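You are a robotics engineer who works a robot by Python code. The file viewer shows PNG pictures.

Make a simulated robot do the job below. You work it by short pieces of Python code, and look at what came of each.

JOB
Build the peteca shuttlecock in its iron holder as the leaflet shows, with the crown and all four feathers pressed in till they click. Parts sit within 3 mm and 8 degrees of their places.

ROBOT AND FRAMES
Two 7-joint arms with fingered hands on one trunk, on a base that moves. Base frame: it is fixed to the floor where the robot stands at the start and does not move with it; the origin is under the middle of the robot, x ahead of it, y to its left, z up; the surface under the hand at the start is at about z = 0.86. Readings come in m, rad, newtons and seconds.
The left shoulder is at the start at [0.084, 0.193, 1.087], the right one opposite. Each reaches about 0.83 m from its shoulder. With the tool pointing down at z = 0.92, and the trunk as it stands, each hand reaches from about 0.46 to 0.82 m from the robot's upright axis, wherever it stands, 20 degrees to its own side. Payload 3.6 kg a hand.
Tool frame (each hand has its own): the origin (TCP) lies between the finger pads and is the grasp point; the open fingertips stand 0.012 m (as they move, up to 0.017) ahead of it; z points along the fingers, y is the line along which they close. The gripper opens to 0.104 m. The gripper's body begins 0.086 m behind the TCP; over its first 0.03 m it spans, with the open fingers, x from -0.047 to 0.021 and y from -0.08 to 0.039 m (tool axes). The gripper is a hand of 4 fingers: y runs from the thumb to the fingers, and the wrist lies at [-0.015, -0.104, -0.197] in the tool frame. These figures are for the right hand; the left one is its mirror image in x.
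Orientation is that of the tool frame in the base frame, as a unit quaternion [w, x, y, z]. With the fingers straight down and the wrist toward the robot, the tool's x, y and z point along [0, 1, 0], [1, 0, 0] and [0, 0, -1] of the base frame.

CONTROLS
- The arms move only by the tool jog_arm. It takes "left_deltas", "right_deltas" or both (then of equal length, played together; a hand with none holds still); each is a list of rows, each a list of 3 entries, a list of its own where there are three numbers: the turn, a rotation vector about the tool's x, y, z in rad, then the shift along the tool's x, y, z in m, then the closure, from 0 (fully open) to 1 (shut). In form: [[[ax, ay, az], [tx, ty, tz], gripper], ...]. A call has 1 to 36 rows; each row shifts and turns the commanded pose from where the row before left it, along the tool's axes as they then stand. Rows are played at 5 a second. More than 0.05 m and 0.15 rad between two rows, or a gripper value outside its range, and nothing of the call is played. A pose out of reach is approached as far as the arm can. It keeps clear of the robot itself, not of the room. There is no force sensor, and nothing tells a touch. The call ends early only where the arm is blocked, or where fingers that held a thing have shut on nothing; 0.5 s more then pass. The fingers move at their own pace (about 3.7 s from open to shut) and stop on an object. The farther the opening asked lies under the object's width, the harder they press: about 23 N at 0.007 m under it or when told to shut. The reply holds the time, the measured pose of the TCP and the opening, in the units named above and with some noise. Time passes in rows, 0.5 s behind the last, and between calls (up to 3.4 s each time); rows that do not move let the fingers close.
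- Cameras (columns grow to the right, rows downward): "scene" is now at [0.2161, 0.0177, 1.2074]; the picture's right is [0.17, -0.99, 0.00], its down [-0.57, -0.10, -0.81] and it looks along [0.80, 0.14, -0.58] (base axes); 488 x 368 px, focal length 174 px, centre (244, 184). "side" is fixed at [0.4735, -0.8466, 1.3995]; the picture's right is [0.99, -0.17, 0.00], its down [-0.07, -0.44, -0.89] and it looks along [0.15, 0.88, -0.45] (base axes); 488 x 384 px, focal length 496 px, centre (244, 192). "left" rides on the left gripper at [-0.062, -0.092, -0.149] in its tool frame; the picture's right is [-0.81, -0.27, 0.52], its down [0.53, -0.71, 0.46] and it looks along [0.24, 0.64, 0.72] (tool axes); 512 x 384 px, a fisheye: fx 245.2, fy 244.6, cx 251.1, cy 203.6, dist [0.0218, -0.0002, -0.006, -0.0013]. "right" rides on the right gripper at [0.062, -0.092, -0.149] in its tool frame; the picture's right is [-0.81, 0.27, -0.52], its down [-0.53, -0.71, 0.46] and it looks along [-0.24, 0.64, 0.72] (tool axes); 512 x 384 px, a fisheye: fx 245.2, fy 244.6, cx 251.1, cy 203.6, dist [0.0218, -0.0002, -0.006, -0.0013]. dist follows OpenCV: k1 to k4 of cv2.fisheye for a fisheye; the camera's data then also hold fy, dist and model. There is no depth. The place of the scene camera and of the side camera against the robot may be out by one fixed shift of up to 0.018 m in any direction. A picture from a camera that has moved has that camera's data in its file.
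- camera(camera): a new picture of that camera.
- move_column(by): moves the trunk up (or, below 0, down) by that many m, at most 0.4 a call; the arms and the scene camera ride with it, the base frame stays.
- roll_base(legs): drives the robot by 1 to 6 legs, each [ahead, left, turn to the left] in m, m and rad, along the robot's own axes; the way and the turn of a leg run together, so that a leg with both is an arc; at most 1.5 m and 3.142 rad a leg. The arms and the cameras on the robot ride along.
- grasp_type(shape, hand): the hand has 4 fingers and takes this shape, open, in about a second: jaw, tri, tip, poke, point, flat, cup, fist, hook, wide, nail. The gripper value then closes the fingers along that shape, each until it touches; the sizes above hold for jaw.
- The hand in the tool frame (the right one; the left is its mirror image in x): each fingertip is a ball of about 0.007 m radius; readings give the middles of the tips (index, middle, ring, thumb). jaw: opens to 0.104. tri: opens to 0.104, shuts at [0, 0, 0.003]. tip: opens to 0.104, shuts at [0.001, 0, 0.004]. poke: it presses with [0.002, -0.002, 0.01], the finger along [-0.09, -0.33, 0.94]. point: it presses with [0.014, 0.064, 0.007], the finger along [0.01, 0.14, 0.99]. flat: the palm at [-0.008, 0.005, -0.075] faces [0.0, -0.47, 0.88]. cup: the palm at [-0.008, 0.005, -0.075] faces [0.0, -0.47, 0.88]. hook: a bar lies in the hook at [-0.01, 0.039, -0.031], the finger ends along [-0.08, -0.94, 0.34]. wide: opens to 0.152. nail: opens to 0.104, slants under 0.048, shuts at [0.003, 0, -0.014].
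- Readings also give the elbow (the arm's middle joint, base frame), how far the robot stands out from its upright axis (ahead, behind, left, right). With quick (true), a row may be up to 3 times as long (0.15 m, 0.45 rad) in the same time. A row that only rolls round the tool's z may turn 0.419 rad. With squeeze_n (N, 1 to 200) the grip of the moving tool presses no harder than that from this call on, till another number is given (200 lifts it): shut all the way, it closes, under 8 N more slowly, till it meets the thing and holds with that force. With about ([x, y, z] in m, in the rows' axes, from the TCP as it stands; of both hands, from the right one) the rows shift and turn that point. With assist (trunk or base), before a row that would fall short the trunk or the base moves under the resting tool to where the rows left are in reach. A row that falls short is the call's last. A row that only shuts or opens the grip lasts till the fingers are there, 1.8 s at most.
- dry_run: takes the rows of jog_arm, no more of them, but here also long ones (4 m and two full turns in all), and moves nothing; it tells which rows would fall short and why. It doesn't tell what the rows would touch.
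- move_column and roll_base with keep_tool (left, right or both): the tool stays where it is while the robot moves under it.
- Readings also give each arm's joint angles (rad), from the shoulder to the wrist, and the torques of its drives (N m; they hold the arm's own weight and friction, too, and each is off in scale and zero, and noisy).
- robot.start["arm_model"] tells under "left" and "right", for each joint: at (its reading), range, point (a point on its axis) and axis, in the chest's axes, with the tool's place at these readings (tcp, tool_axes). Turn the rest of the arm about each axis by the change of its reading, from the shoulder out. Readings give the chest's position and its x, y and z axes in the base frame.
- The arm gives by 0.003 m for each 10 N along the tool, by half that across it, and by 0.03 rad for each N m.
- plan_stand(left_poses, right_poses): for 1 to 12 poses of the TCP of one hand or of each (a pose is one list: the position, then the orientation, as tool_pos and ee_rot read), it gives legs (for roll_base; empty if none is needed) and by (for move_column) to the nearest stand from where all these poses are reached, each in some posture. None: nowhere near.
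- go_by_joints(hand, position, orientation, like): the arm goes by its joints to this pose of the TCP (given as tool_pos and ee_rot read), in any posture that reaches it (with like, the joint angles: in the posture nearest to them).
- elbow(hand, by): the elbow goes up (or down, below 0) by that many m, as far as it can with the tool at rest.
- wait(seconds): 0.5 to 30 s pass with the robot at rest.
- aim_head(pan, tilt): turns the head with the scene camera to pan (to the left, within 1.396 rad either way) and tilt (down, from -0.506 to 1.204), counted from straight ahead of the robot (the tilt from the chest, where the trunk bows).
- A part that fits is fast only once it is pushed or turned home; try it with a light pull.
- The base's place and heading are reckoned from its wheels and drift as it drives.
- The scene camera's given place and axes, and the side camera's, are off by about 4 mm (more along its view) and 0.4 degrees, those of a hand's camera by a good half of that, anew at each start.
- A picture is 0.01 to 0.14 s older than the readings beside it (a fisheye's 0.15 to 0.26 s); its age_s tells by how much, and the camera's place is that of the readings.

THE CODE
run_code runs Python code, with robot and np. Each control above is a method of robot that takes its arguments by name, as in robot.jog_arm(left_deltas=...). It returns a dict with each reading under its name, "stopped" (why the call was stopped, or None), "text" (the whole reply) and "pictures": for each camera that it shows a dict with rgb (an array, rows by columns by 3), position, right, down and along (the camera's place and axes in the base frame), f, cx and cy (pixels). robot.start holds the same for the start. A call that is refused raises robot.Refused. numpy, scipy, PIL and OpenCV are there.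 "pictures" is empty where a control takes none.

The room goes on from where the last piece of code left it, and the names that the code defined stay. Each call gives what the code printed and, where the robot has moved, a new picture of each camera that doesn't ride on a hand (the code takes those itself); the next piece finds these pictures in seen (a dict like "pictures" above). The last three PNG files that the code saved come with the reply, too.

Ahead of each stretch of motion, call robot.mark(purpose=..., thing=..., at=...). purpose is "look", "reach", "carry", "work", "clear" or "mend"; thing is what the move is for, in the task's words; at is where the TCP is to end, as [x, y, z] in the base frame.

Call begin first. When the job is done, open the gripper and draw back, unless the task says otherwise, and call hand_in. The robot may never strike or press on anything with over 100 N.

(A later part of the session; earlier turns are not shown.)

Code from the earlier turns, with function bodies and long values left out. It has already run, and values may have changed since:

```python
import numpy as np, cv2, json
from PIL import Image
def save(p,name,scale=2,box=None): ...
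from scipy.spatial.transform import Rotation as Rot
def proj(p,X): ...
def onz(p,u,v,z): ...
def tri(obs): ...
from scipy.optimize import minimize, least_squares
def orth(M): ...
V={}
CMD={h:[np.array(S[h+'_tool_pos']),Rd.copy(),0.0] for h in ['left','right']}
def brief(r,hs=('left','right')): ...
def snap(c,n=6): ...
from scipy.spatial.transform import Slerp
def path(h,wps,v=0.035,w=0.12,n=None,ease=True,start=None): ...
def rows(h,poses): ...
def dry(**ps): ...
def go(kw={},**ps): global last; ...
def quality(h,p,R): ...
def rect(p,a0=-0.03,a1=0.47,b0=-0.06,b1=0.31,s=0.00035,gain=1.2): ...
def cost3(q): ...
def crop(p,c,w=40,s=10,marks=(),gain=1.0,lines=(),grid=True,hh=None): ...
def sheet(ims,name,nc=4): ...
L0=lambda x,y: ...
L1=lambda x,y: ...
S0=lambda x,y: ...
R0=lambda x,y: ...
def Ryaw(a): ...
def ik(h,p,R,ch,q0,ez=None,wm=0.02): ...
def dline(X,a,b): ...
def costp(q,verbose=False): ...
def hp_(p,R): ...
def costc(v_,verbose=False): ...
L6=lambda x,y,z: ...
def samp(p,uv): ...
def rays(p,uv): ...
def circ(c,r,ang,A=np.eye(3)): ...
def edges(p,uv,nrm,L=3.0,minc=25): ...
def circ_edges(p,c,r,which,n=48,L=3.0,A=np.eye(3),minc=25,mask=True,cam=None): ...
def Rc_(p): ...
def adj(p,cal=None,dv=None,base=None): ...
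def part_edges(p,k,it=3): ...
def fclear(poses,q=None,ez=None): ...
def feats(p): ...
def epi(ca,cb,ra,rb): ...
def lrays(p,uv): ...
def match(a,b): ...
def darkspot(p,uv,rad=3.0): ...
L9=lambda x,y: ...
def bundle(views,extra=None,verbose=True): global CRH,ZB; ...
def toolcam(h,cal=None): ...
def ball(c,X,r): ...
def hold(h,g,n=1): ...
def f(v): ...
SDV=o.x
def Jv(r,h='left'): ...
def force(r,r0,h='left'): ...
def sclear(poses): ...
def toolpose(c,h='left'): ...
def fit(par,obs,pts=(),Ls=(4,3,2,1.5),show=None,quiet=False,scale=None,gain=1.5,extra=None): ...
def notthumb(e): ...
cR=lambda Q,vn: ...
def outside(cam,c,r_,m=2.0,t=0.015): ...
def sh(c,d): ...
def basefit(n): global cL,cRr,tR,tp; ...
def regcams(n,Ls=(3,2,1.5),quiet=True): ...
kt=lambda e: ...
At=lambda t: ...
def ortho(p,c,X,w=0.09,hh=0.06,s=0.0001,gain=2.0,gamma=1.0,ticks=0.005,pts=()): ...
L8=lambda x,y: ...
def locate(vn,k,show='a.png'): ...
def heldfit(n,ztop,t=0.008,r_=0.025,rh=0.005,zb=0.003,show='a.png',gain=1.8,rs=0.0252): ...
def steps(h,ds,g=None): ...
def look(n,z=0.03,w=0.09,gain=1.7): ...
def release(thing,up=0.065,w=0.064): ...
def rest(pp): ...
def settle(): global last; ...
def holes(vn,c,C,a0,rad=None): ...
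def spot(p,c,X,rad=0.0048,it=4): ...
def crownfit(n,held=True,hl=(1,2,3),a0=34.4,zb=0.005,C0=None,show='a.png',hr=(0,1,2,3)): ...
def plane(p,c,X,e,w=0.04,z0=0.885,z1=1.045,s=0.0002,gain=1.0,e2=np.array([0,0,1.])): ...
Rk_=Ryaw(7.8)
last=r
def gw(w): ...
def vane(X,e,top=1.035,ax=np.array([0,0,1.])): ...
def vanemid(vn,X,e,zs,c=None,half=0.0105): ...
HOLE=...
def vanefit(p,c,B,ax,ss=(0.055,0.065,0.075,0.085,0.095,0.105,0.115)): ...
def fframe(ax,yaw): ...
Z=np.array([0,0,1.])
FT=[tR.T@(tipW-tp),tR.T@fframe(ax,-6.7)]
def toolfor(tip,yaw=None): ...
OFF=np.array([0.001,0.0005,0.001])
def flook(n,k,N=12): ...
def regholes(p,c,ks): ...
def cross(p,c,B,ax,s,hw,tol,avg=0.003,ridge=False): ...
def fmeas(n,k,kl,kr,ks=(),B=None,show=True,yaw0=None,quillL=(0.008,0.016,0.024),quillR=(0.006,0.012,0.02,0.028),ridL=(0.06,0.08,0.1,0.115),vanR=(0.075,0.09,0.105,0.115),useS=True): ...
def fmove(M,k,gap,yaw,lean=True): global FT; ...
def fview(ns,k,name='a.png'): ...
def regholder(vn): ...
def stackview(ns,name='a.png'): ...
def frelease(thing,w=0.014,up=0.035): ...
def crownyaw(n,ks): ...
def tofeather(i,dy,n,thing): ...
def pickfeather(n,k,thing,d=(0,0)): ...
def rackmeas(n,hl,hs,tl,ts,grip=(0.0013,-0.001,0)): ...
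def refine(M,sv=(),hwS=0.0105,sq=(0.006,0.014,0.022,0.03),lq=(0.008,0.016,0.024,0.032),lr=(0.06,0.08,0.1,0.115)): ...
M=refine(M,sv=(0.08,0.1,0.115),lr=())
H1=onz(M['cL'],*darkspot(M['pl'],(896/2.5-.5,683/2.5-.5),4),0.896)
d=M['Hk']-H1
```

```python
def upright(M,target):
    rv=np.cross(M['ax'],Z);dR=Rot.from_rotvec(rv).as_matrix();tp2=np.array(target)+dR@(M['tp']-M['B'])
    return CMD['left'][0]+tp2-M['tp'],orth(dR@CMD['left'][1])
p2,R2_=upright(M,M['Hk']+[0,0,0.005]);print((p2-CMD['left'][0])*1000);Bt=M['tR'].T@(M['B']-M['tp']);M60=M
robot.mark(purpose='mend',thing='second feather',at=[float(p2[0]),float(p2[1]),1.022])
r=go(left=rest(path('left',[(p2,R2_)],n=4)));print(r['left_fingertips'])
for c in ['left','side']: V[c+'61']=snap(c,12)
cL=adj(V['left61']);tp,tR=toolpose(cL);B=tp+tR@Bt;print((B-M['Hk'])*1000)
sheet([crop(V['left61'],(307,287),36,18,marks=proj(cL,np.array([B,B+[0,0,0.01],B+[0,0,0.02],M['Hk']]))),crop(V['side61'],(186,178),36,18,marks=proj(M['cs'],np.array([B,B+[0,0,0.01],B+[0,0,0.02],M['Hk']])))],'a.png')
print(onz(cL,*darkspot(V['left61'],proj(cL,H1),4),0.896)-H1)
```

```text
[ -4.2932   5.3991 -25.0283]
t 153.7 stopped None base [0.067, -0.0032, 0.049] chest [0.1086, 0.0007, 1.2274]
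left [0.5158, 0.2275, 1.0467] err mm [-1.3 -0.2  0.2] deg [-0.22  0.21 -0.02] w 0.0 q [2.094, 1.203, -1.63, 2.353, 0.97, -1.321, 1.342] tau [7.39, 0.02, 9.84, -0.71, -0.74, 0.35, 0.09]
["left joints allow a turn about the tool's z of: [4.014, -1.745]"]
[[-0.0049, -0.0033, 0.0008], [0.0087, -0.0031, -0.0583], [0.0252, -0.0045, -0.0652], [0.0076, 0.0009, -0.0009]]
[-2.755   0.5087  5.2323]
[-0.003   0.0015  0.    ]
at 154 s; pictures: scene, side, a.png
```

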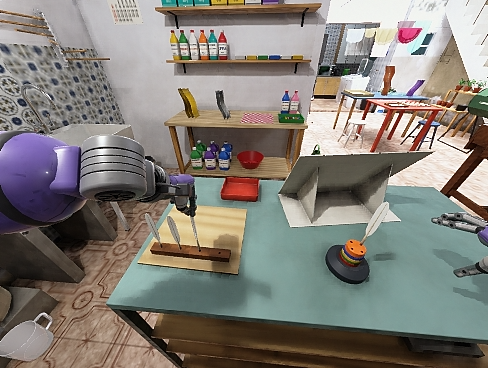

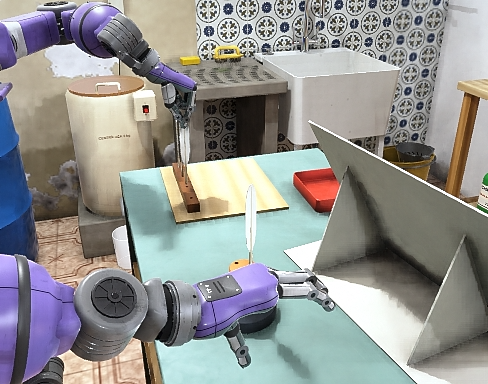

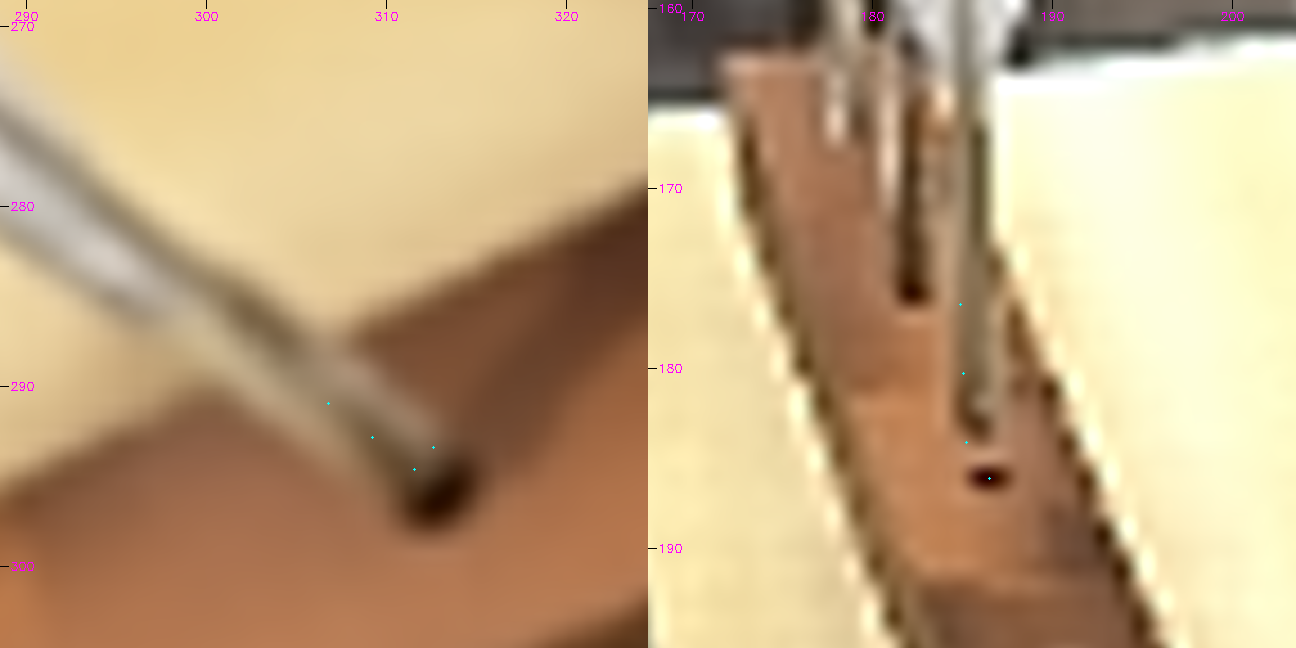

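```python
dreg=H1-onz(cL,*darkspot(V['left61'],proj(cL,H1),4),0.896);cL2=sh(cL,dreg)
M=dict(M60,B=B+dreg,ax=Z.copy(),tp=tp+dreg,tR=tR,cL=cL2,pl=V['left61'],ps=V['side61'])
M=refine(M,sv=(0.08,0.1,0.115),lr=(),lq=(0.01,0.016,0.022,0.028,0.034),sq=(0.004,0.008,0.012,0.018,0.024))
df=np.clip(128+2*(V['side61']['f32']-V['side60']['f32']*np.median(V['side61']['f32'][190:210,170:200]/V['side60']['f32'][190:210,170:200])),0,255)
sheet([ortho(V['left61'],cL2,M['Hk']+[0,0,0.015],0.03,0.06,0.0001,gain=1.3,pts=[M['B'],M['B']+M['ax']*0.02,M['Hk']],ticks=0.002),ortho(V['side61'],M['cs'],M['Hk']+[0,0,0.015],0.03,0.06,0.0001,gain=1.0,pts=[M['B'],M['B']+M['ax']*0.02,M['Hk']],ticks=0.002),ortho(dict(f32=df.astype(np.float32)),M['cs'],M['Hk']+[0,0,0.015],0.03,0.06,0.0001,gain=1.0,ticks=0.002)],'a.png')
```

```text
Lq:-0.3 Lq:1.2 Lq:0.1 Lq:0.6 Lq:-0.1 Sq:-1.5 Sq:-0.3 Sq:-0.1 Sq:0.1 Sq:0.5 Sv:0.3 Sv:0.1 Sv:-0.5
tip-hole [-0.4237 -1.6083  5.2323] lean [ 0.0962 -0.034 ] in tool [  9.3876 -11.1187 144.5857]
code89:5: RuntimeWarning: divide by zero encountered in divide
  df=np.clip(128+2*(V['side61']['f32']-V['side60']['f32']*np.median(V['side61']['f32'][190:210,170:200]/V['side60']['f32'][190:210,170:200])),0,255)
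code89:5: RuntimeWarning: invalid value encountered in divide
  df=np.clip(128+2*(V['side61']['f32']-V['side60']['f32']*np.median(V['side61']['f32'][190:210,170:200]/V['side60']['f32'][190:210,170:200])),0,255)
code43:7: RuntimeWarning: invalid value encountered in cast
  im=np.clip(gain*cv2.remap(p['f32'],uv[...,0],uv[...,1],cv2.INTER_CUBIC),0,255);im=np.ascontiguousarray((255*(im/255)**gamma).astype(np.uint8))
at 154 s; pictures: a.png
```

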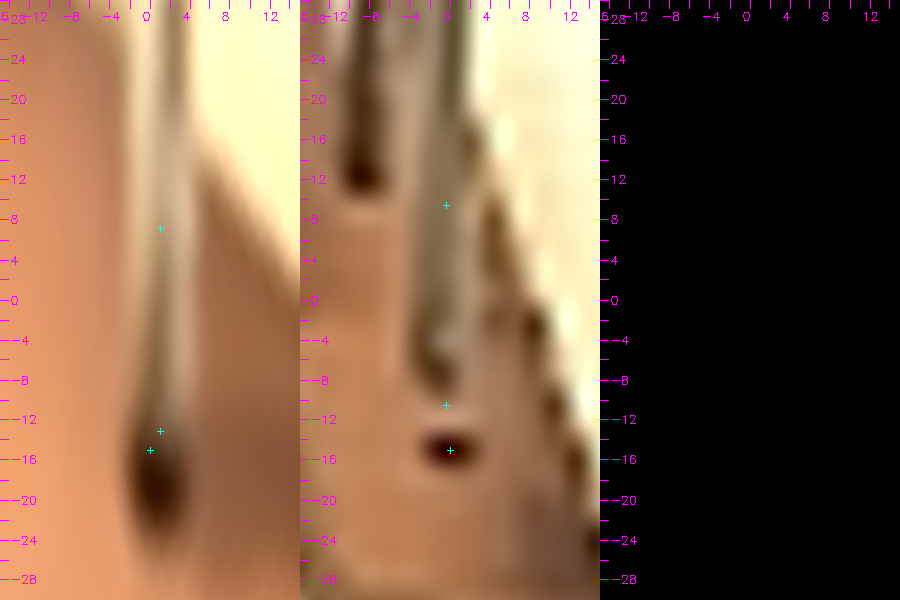

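```python
r0=last
r=go(left=steps('left',[[0.7,1.2,z] for z in [-1,-3.5,-6,-8.5,-11,-13,-13.2]]));print(r['left_fingertips'],force(r,r0))
for c in ['left','side']: V[c+'62']=snap(c,10)
sheet([crop(V['left61'],(290,270),70,7),crop(V['left62'],(290,270),70,7),crop(V['side62'],(186,155),50,7,hh=90)],'a.png')
```

```text
t 155.2 stopped None base [0.067, -0.0032, 0.049] chest [0.1086, 0.0006, 1.2274]
left [0.5177, 0.2283, 1.0339] err mm [-0.1 -0.6  0.6] deg [-0.22  0.21 -0.02] w 0.0 q [2.059, 1.201, -1.644, 2.349, 0.927, -1.3, 1.356] tau [6.99, 0.22, 9.26, -0.15, -0.88, 0.4, 0.16]
["left joints allow a turn about the tool's z of: [4.014, -1.745]"]
[[-0.0049, -0.0033, 0.0008], [0.0087, -0.0031, -0.0583], [0.0252, -0.0045, -0.0652], [0.0076, 0.0009, -0.0009]] [-0.7451  0.2965  0.8293]
at 155 s; pictures: scene, side, a.png
```

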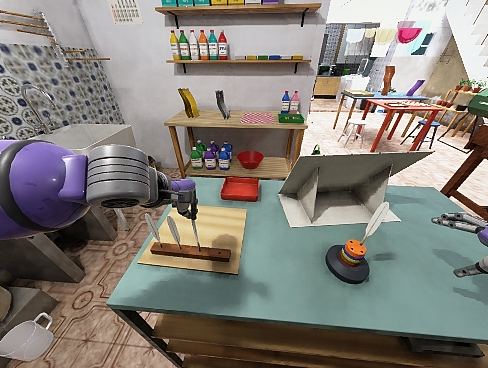

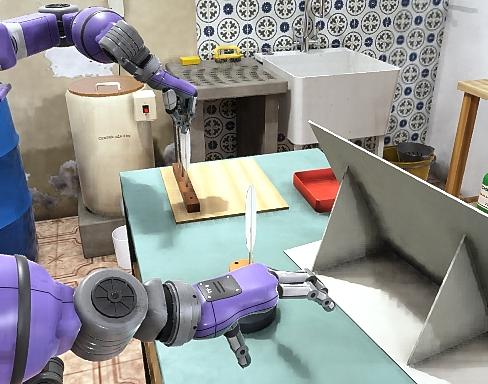

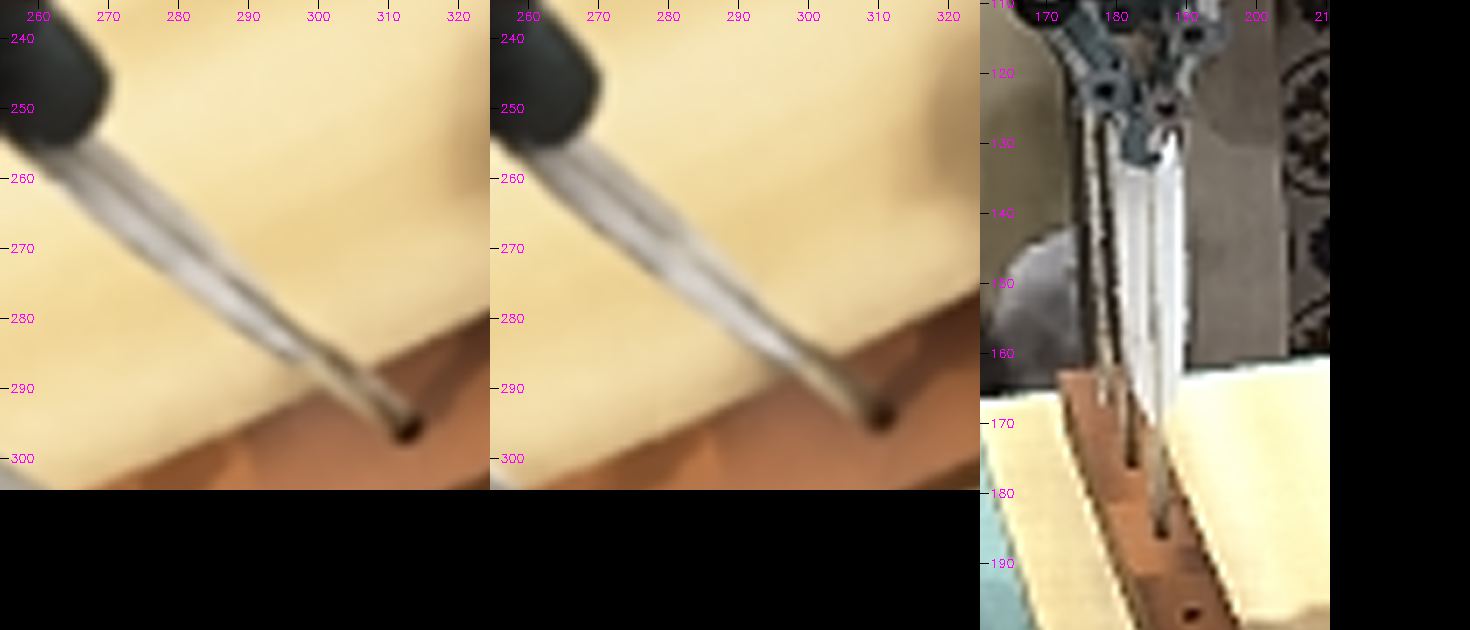

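```python
r=go(left=steps('left',[[0,0,z] for z in [-3,-7,-10.5,-12]]));print(r['left_fingertips'],force(r,r0))
r=go(left=hold('left',gw(0.045),1));print(r['left_fingertips'])
for c in ['left','side']: V[c+'63']=snap(c,10)
sheet([crop(V['left63'],(280,270),120,6),crop(V['side63'],(186,155),60,7,hh=100)],'a.png')
```

```text
t 156.3 stopped None base [0.067, -0.0032, 0.049] chest [0.1086, 0.0006, 1.2274]
left [0.5171, 0.2284, 1.0201] err mm [-0.7 -0.5 -1.2] deg [-0.14  0.14  0.14] w 0.0 q [2.03, 1.199, -1.656, 2.347, 0.885, -1.283, 1.368] tau [7.0, 0.33, 9.41, 0.13, -0.86, 0.4, 0.16]
["left joints allow a turn about the tool's z of: [4.014, -1.745]"]
[[-0.0049, -0.0033, 0.0008], [0.0087, -0.0031, -0.0583], [0.0252, -0.0045, -0.0652], [0.0076, 0.0009, -0.0009]] [-0.0143  0.3161  0.029 ]
t 157.5 stopped None base [0.067, -0.0032, 0.049] chest [0.1086, 0.0006, 1.2274]
left [0.5171, 0.2285, 1.0201] err mm [-0.7 -0.4 -1.2] deg [-0.31  0.29  0.14] w 0.0424 q [2.03, 1.201, -1.656, 2.347, 0.885, -1.283, 1.368] tau [7.39, -0.15, 9.35, 0.15, -0.79, 0.36, 0.04]
["left joints allow a turn about the tool's z of: [4.014, -1.745]"]
[[0.0003, 0.0304, 0.0042], [0.0085, -0.0037, -0.047], [0.0251, -0.0072, -0.0561], [0.0, -0.031, 0.0036]]
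at 158 s; pictures: scene, side, a.png
```

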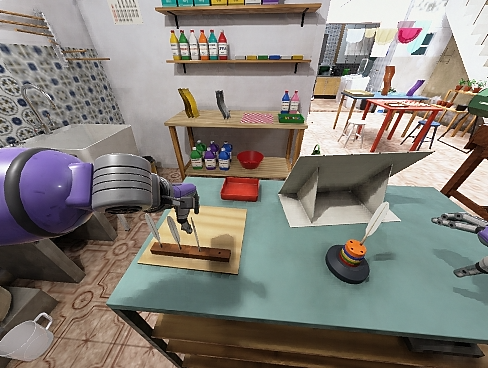

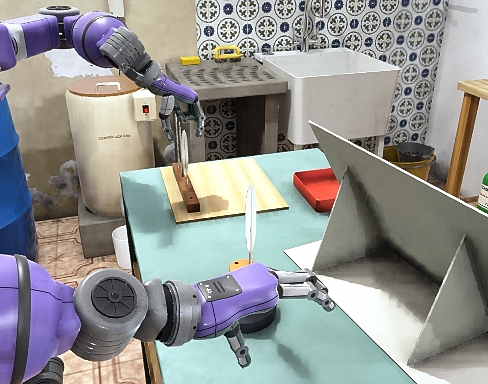

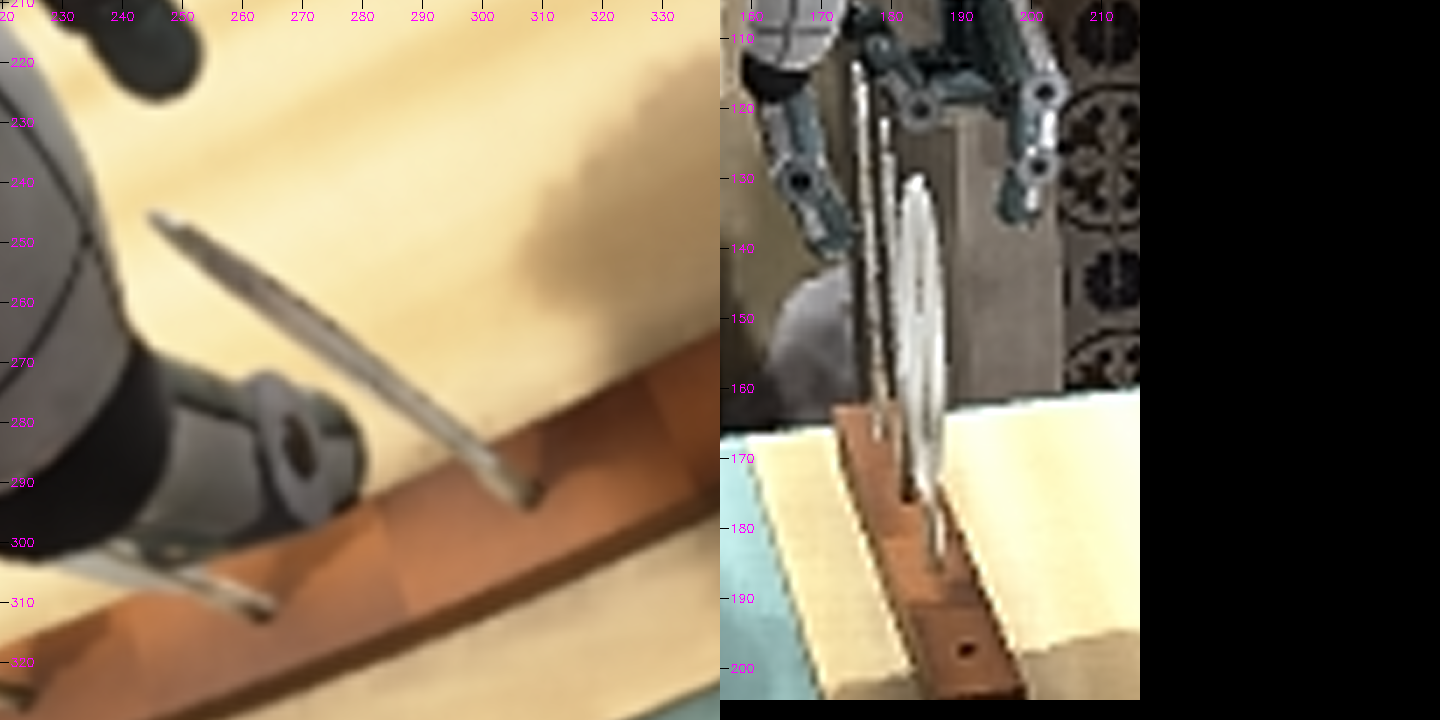

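```python
pl,ps_=V['left63'],V['side63'];cL=adj(pl);dreg=H1-onz(cL,*darkspot(pl,proj(cL,H1),4.5),0.896);cL=sh(cL,dreg);print(dreg);cs=M60['cs']
Tp,e=tri([(cL,246.5,246),(cs,183.5,129.6)]);print('top',Tp,e)
ax=Tp-M60['Hk'];ax/=np.linalg.norm(ax);B=M60['Hk']-ax*0.02
print(*vanefit(pl,cL,B,ax));print(*vanefit(ps_,cs,B,ax))
print([cross(pl,cL,B,ax,s,0.003,0.002)[2] for s in (0.08,0.095,0.11)],[cross(ps_,cs,B,ax,s,0.008,0.002)[2] for s in (0.08,0.095,0.11)])
```

```text
[ 0.0006 -0.0005  0.    ]
top [0.5143 0.228  1.0372] [0.0004, 0.0004]
[[ 55.    -1.2    7.6    3.2    8.8    3.1 ]
 [ 65.    -1.1    9.7    4.3   10.8    3.  ]
 [ 75.   -14.8    3.7   -5.55  18.5   -0.3 ]
 [ 85.    -8.7    3.6   -2.55  12.3   -0.2 ]
 [ 95.    -6.1    3.6   -1.25   9.7   -0.1 ]
 [105.    -5.2   14.4    4.6   19.6    2.8 ]
 [115.    -6.8   15.1    4.15  21.9    2.8 ]] 36.05662989971955
[[ 55.    -5.3    4.2   -0.55   9.5    0.6 ]
 [ 65.    -9.3   11.5    1.1   20.8    3.5 ]
 [ 75.    -6.5    4.9   -0.8   11.4   -0.7 ]
 [ 85.   -12.7    5.6   -3.55  18.3   -0.2 ]
 [ 95.    -9.9    6.1   -1.9   16.     0.3 ]
 [105.   -14.     6.5   -3.75  20.5    0.7 ]
 [115.   -13.5    6.9   -3.3   20.4   -0.9 ]] 88.0350107856333
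[np.float64(0.004950000000000142), np.float64(0.004650000000000133), np.float64(0.00525000000000015)] [np.float64(0.012250000000000351), np.float64(0.01600000000000046), np.float64(0.015950000000000457)]
at 158 s; pictures: none, as the robot has not moved
```

```python
robot.mark(purpose='mend',thing='second feather',at=[0.515,0.2285,1.019])
R43=Ryaw(-43)
sl=Slerp([0,1],Rot.from_matrix([CMD['left'][1],R43]))
pp=path('left',[([0.5162,0.2287,1.047],sl(0.3).as_matrix(),0.3),([0.5150,0.2284,1.058],R43,0.0)],v=0.02,w=0.14);dry(left=pp)
go(left=pp)
r=robot.grasp_type(shape='tri',hand='left');last=r;print(r['left_fingertips'],r['left_grip_width']);brief(r,['left'])
for c in ['left','side']: V[c+'64']=snap(c,10)
pl=V['left64'];cL=adj(pl);dreg=H1-onz(cL,*darkspot(pl,proj(cL,H1),4.5),0.896);cL=sh(cL,dreg);tp,tR=toolpose(cL);print(dreg,tp)
print(*vanefit(pl,cL,B,ax))
sheet([crop(pl,(290,270),120,6,lines=[proj(cL,vane(Tp,fframe(ax,-43)[:,1],ax=ax))]),crop(V['side64'],(186,135),60,10,hh=70)],'a.png')
```

```text
every row is in reach
left fingertips at the last pose, as now bent (base frame): [[0.537, 0.208, 1.054], [0.518, 0.238, 1.105], [0.527, 0.251, 1.114], [0.492, 0.249, 1.054]]
t 159.6 stopped None base [0.067, -0.0032, 0.049] chest [0.1087, 0.0007, 1.2276]
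left [0.5159, 0.2276, 1.058] err mm [ 0.9 -0.8  0. ] deg [-0.32 -0.14  0.03] w 0.0907 q [2.103, 1.271, -1.592, 2.084, 1.641, -0.99, 0.021] tau [7.29, -0.13, 10.51, -0.9, 0.01, 0.9, 0.04]
["left joints allow a turn about the tool's z of: [3.142, -2.967]"]
[[-0.0085, 0.0583, 0.0014], [0.0093, 0.0544, 0.0042], [0.0251, -0.0072, -0.0561], [-0.0006, -0.0594, 0.0011]] 0.0931
t 160.6 stopped None base [0.067, -0.0032, 0.049] chest [0.1085, 0.0006, 1.2276]
left [0.5157, 0.2276, 1.0581] err mm [ 0.7 -0.8  0.1] deg [-0.21 -0.09  0.29] w 0.0931 q [2.103, 1.272, -1.592, 2.086, 1.639, -0.99, 0.026] tau [7.58, -0.32, 10.44, -0.63, -0.01, 0.87, 0.12]
[-0.     -0.0028  0.    ] [0.5162 0.2267 1.0574]
[[ 55.    -3.5    9.1    2.8   12.6    0.5 ]
 [ 65.    -6.9    9.4    1.25  16.3    0.1 ]
 [ 75.    -7.5    9.9    1.2   17.4    0.1 ]
 [ 85.    -8.4   10.1    0.85  18.5   -0.1 ]
 [ 95.    -8.9   10.1    0.6   19.    -0.3 ]
 [105.    -9.2    8.5   -0.35  17.7   -0.5 ]
 [115.    -9.3    8.4   -0.45  17.7   -0.5 ]] -11.220583175204565
at 162 s; pictures: scene, side, a.png
```

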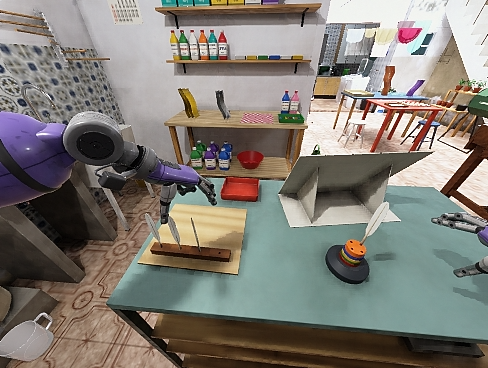

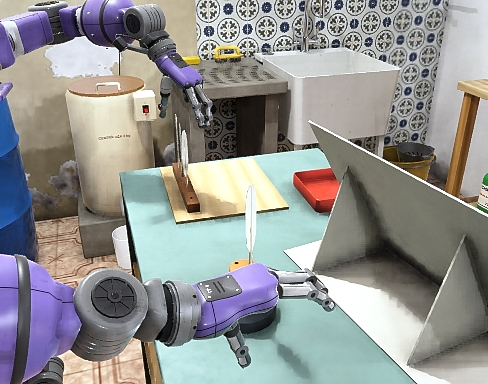

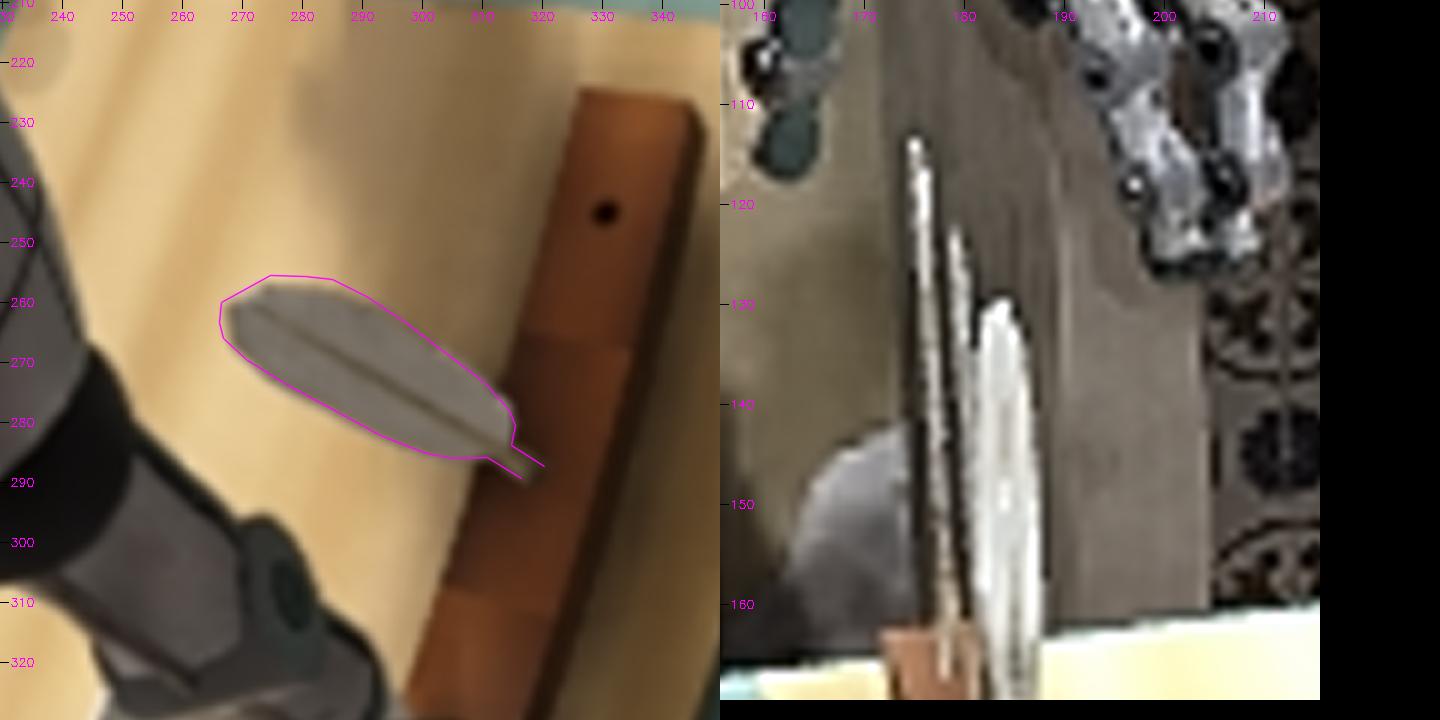

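```python
def gw(w): return 1-w/0.102
r0=last;p1=CMD['left'][0]
tg=np.array([p1[0]-0.0006,p1[1]+0.0008,1.020])
pp=[[p1+(tg-p1)*s,R43,gw(0.02)] for s in (0.03,0.1,0.2,0.33,0.48,0.63,0.77,0.89,0.97,1)]
r=go(left=pp);print(r['left_fingertips'])
V['left65']=snap('left',8)
r=go(kw=dict(squeeze_n=12),left=hold('left',1.0,2));print(r['left_fingertips'],force(r,r0))
for c in ['left','side']: V[c+'66']=snap(c,10)
sheet([crop(V['left65'],(280,262),100,5),crop(V['left66'],(280,262),100,5),crop(V['side66'],(186,155),60,6,hh=100)],'a.png')
```

```text
t 166.7 stopped None base [0.067, -0.0032, 0.049] chest [0.1068, 0.0012, 1.2264]
left [0.5143, 0.2273, 1.0194] err mm [-0.1 -1.9 -0.6] deg [-0.26  0.01  0.29] w 0.0194 q [2.075, 1.279, -1.682, 2.098, 1.569, -0.89, 0.028] tau [7.18, -0.23, 10.01, 0.09, -0.02, 0.98, 0.05]
["left joints allow a turn about the tool's z of: [3.142, -2.618]"]
[[-0.0075, 0.0179, 0.0042], [0.0088, 0.0172, 0.0036], [0.0255, -0.0071, -0.0548], [0.0002, -0.019, 0.003]]
t 168.2 stopped None base [0.067, -0.0032, 0.049] chest [0.1069, 0.0012, 1.2264]
left [0.5144, 0.2272, 1.0196] err mm [ 0.  -2.  -0.4] deg [-0.21 -0.09  0.29] w 0.0 q [2.075, 1.279, -1.682, 2.098, 1.571, -0.89, 0.028] tau [6.82, 0.24, 10.39, -0.4, -0.01, 0.88, 0.09]
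["left joints allow a turn about the tool's z of: [3.142, -2.618]"]
[[-0.009, 0.0049, 0.0043], [0.0092, 0.0034, 0.0036], [0.025, -0.0071, -0.0583], [0.0004, -0.0066, 0.0015]] [-0.1067  0.1919  0.7122]
at 168 s; pictures: scene, side, a.png
```

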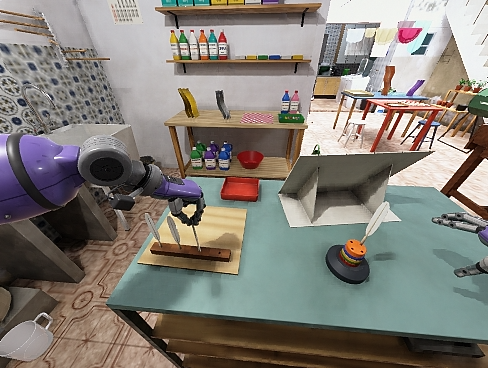

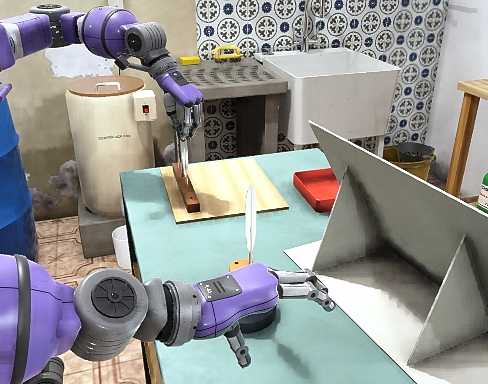

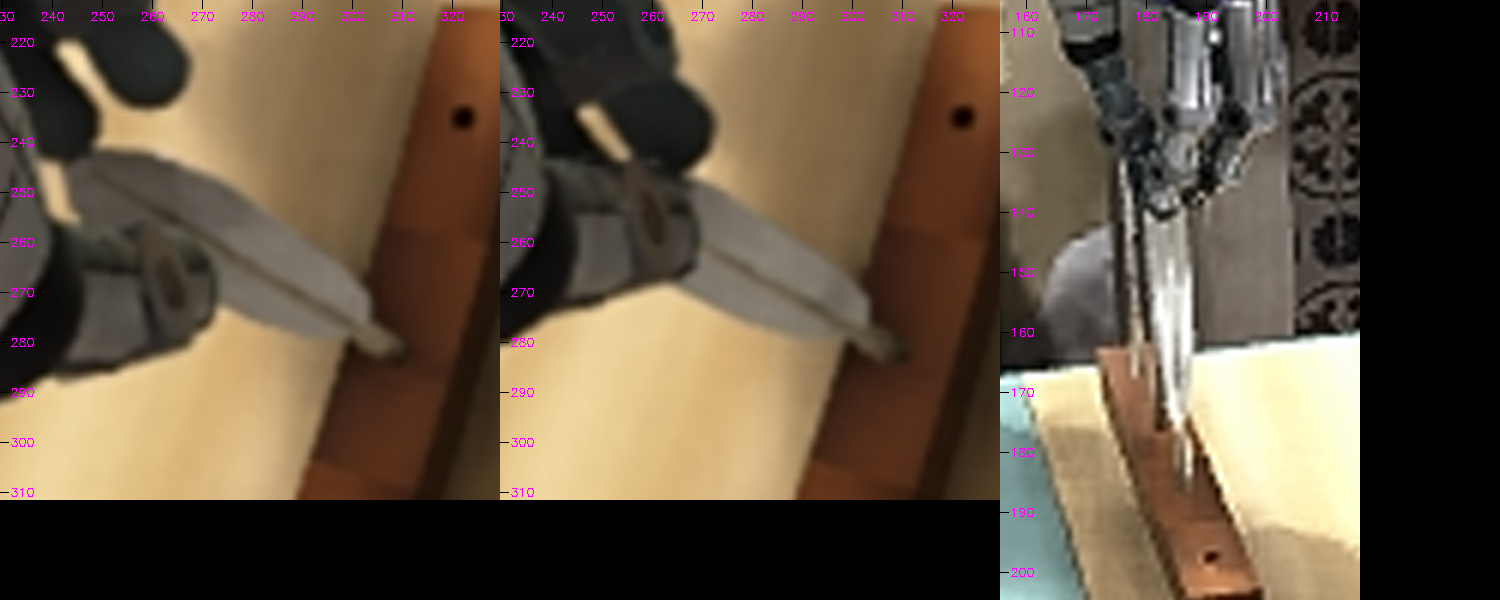

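```python
robot.mark(purpose='carry',thing='second feather',at=[float(HOLE['M+'][0]),float(HOLE['M+'][1]),1.088])
r=go(kw=dict(squeeze_n=5),left=steps('left',[[0,0,z] for z in [0.3,1,3,6,8.8,9]]));print(r['left_fingertips'],force(r,r0))
for c in ['left','side']: V[c+'67']=snap(c,10)
print(darkspot(V['side66'],(191,197.3),2.5),darkspot(V['side67'],(191,197.3),2.5))
sheet([crop(V['left66'],(280,262),100,5),crop(V['left67'],(280,262),100,5),crop(V['side67'],(186,170),60,5,hh=120)],'a.png')
```

```text
t 169.6 stopped None base [0.067, -0.0032, 0.049] chest [0.1068, 0.0012, 1.2264]
left [0.515, 0.2285, 1.0298] err mm [ 0.6 -0.7  0.8] deg [-0.21 -0.09  0.29] w 0.0 q [2.089, 1.278, -1.667, 2.094, 1.59, -0.913, 0.026] tau [7.49, -0.25, 10.44, -0.3, 0.06, 0.7, 0.11]
["left joints allow a turn about the tool's z of: [3.142, -2.618]"]
[[-0.009, 0.0049, 0.0043], [0.0092, 0.0039, 0.0043], [0.0241, -0.0035, -0.0649], [0.0006, -0.0092, 0.003]] [ 1.0387 -0.3529 -0.3118]
[190.8023 197.3496] [190.7989 197.3564]
at 170 s; pictures: scene, side, a.png
```

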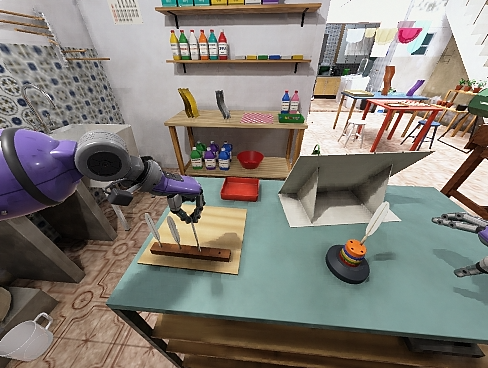

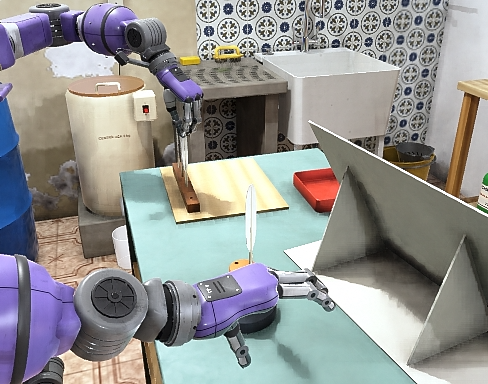

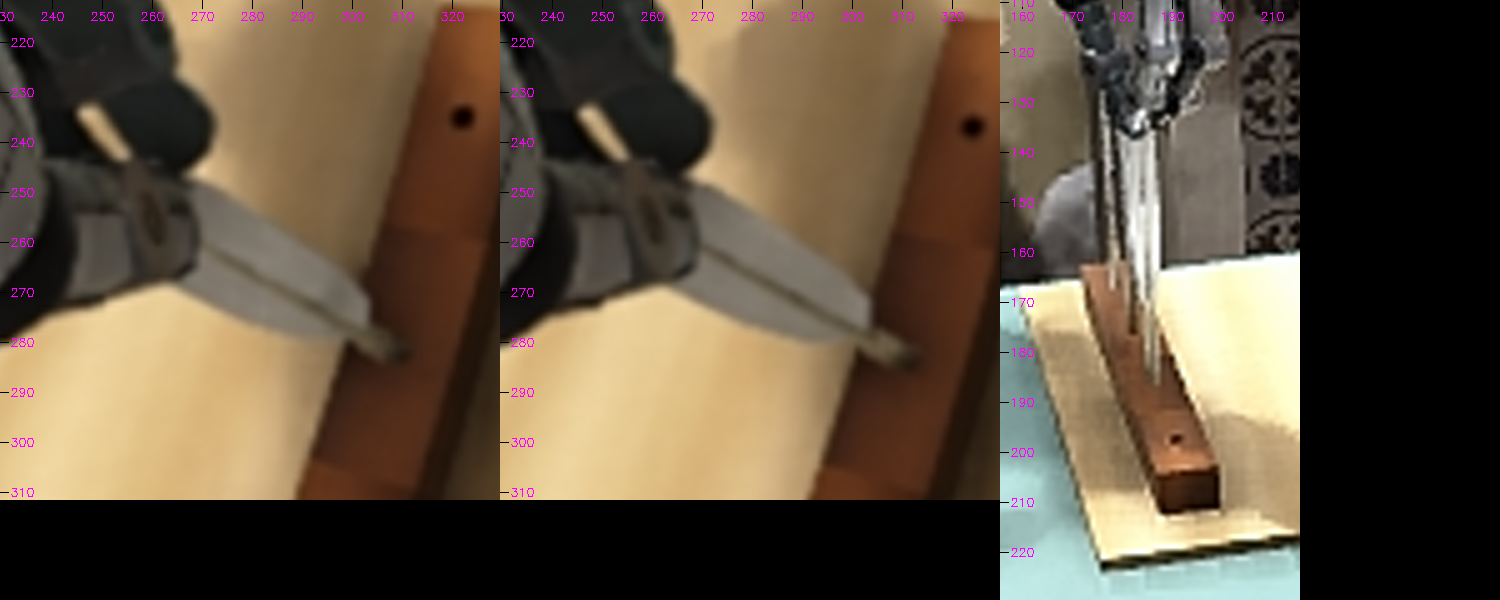

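```python
r=go(left=steps('left',[[0,0,z] for z in [3,8,15,25,35,39.7,40]]));print(r['left_fingertips'],force(r,r0))
for c in ['left','side']: V[c+'68']=snap(c,10)
print(darkspot(V['side68'],(191,197.3),2.5))
sheet([crop(V['left68'],(295,270),70,9,gain=1.3),crop(V['side68'],(186,170),44,14)],'a.png')
```

```text
t 171.2 stopped None base [0.067, -0.0032, 0.049] chest [0.1069, 0.0012, 1.2264]
left [0.5142, 0.2279, 1.0695] err mm [-0.2 -1.3  0.5] deg [-0.21 -0.09  0.29] w 0.0 q [2.147, 1.271, -1.6, 2.082, 1.667, -1.012, 0.024] tau [7.42, -0.73, 10.49, -0.76, 0.12, 0.79, 0.1]
["left joints allow a turn about the tool's z of: [3.142, -2.793]"]
[[-0.009, 0.0049, 0.0043], [0.0088, 0.005, 0.0048], [0.0241, -0.0035, -0.0649], [-0.0012, -0.0079, 0.0036]] [ 0.5187  0.0963 -0.0087]
[190.7709 197.3762]
at 171 s; pictures: scene, side, a.png
```

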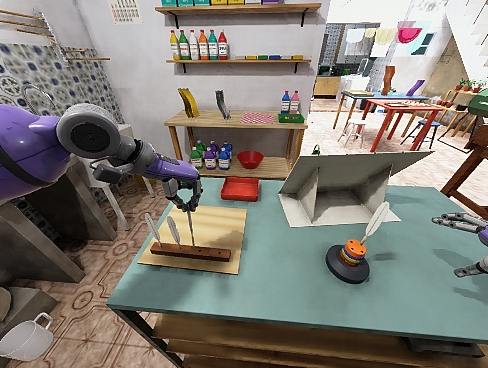

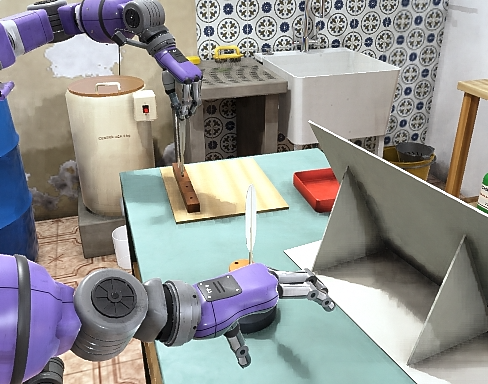

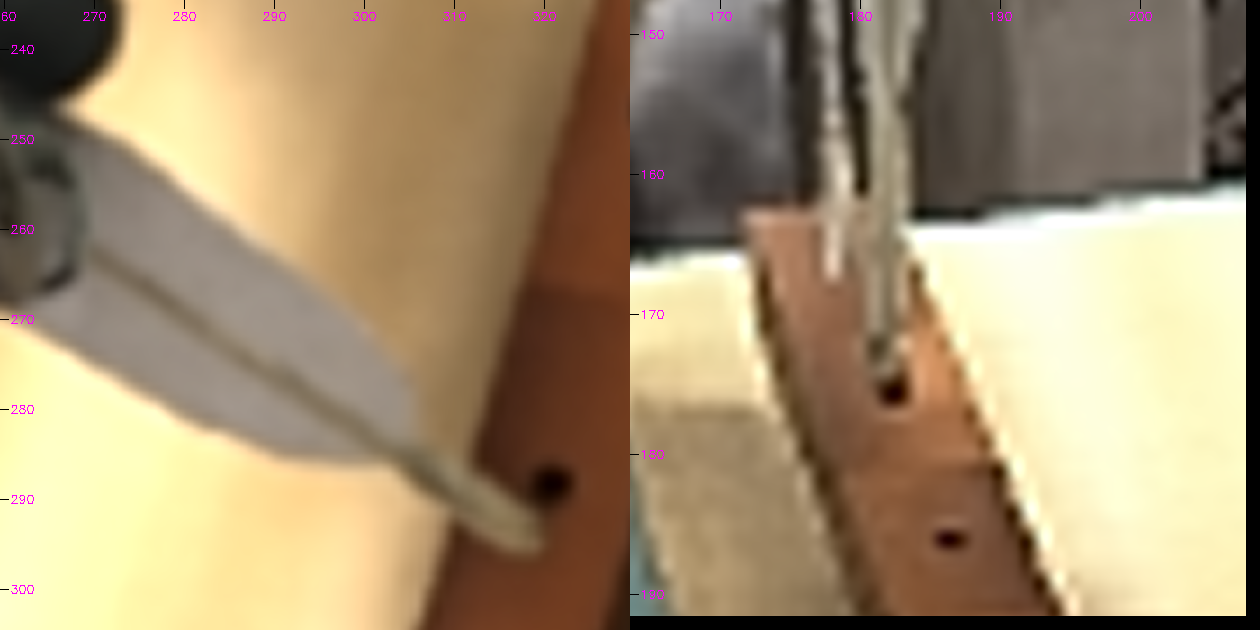

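```python
M=rackmeas(68,(320.8,288.3),(186.5,186),(318.5,294.2),(182.1,174.0),grip=(0.001,-0.0015,-0.003))
M=refine(M,sq=(0.006,0.014))
o,az=vanefit(M['pl'],M['cL'],M['B'],M['ax']);print(o,az)
sheet([ortho(M['pl'],M['cL'],M['B']+M['ax']*0.08,0.06,0.18,0.0002,gain=1.1),ortho(M['ps'],M['cs'],M['B']+M['ax']*0.08,0.06,0.18,0.0002,gain=1.0)],'a.png')
```

```text
hole [0.5145 0.2299 0.896 ] [ 0.2046 -0.304 ] tip [0.5055 0.2392 0.9236] [0.0006, 0.0006] in tool [ 0.0022 -0.0137  0.1444]
Lq:0.3 Lq:0.2 Lq:-0.3 Lq:-0.7 Lr:0.1 Lr:0.2 Lr:-0.2 Lr:0.1 Sq:-0.7 Sq:0.2
tip-hole [-9.1704  9.6354 27.596 ] lean [ 3.4013 -2.4818] in tool [  2.309  -14.0101 144.4364]
[[ 55.    -3.9    7.     1.55  10.9   -0.3 ]
 [ 65.    -6.2    8.9    1.35  15.1   -0.  ]
 [ 75.    -7.6   10.5    1.45  18.1    0.1 ]
 [ 85.    -8.4    9.9    0.75  18.3   -0.4 ]
 [ 95.    -9.     9.9    0.45  18.9   -0.4 ]
 [105.    -9.1    9.6    0.25  18.7   -0.  ]
 [115.    -9.     9.7    0.35  18.7   -0.  ]] -11.278399766474418
at 171 s; pictures: a.png
```

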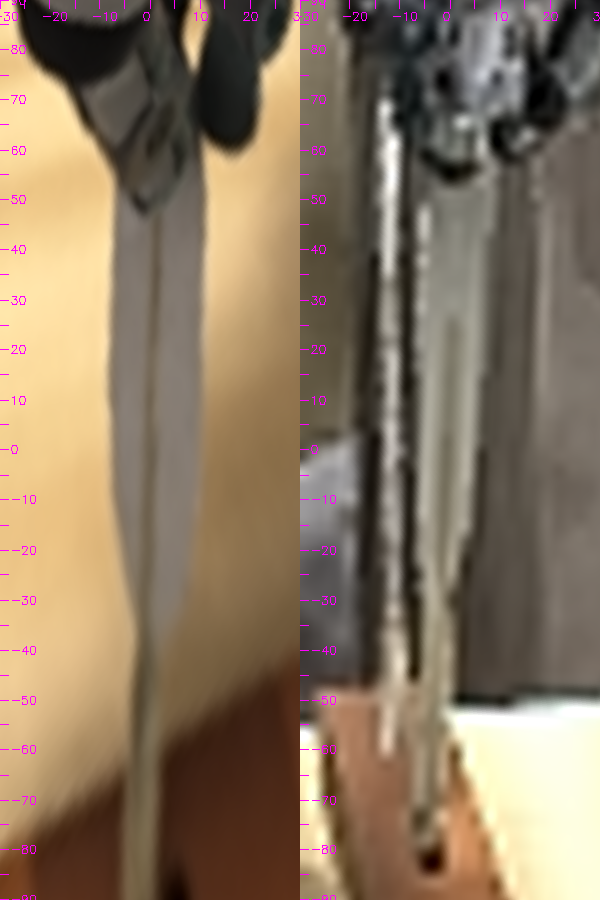

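```python
def carryfeather(M,yaw,k,gap=0.018,sq=10):
    global FT
    FT=[M['tR'].T@(M['B']-M['tp']),M['tR'].T@fframe(M['ax'],yaw)]
    pT,RT=toolfor(HOLE[k]+[0,0,gap]+OFF);print(pT)
    p1=CMD['left'][0];sl=Slerp([0,1],Rot.from_matrix([CMD['left'][1],RT]))
    pp=rest(path('left',[([p1[0]+0.008,p1[1]-0.07,1.108],sl(0.2).as_matrix()),([pT[0]-0.035,-0.03,1.135],sl(0.75).as_matrix()),(pT+[-0.008,0.022,0.012],RT),(pT,RT)],v=0.032))
    sclear(pp);t=dry(left=pp)['text'];assert 'every row' in t
    r=go(kw=dict(squeeze_n=sq),left=pp);print(r['left_fingertips'],r['left_elbow'])
OFF=np.array([0.0012,0.0015,0.0])
carryfeather(M,-41,'M+')
def flook(n,k,N=12):
    for c in ['left','right','side']: V[c+str(n)]=snap(c,N)
    cr=adj(V['right%d'%n])
    ims=[crop(V['left%d'%n],(300,280),90,6,gain=1.3,hh=130),ortho(V['right%d'%n],cr,HOLE[k]+[0,0,0.075],0.08,0.195,0.00025,gain=1.5,gamma=0.8)[:780],crop(V['side%d'%n],(243,215),60,6,hh=130)]
    Image.fromarray(np.hstack(ims)).save('a.png')
flook(69,'M+')
```

```text
[ 0.5926 -0.1875  1.1174]
stand clearance [263, 249, 231, 209, 184, 161, 140, 125, 116, 117, 120, 124, 126, 128, 127, 125, 124, 124]
every row is in reach
left fingertips at the last pose, as now bent (base frame): [[0.589, -0.197, 1.114], [0.604, -0.187, 1.114], [0.609, -0.167, 1.182], [0.589, -0.181, 1.114]]
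t 175.2 stopped None base [0.067, -0.0032, 0.049] chest [0.1084, 0.0006, 1.2261]
left [0.5926, -0.1879, 1.1183] err mm [-0.  -0.4  0.9] deg [-0.1  -0.03  0.11] w 0.0 q [2.189, 0.012, -1.567, 1.312, 1.546, -0.939, 0.34] tau [12.23, 1.68, 10.25, -1.38, -0.35, 0.94, 0.13]
["left joints allow a turn about the tool's z of: [0.873, -1.222]"]
[[-0.0081, 0.0055, 0.0041], [0.0088, 0.0021, 0.0031], [0.0246, -0.0039, -0.0663], [-0.0001, -0.0073, 0.0025]] [0.4222, 0.1851, 1.2856]
at 175 s; pictures: scene, side, a.png
```

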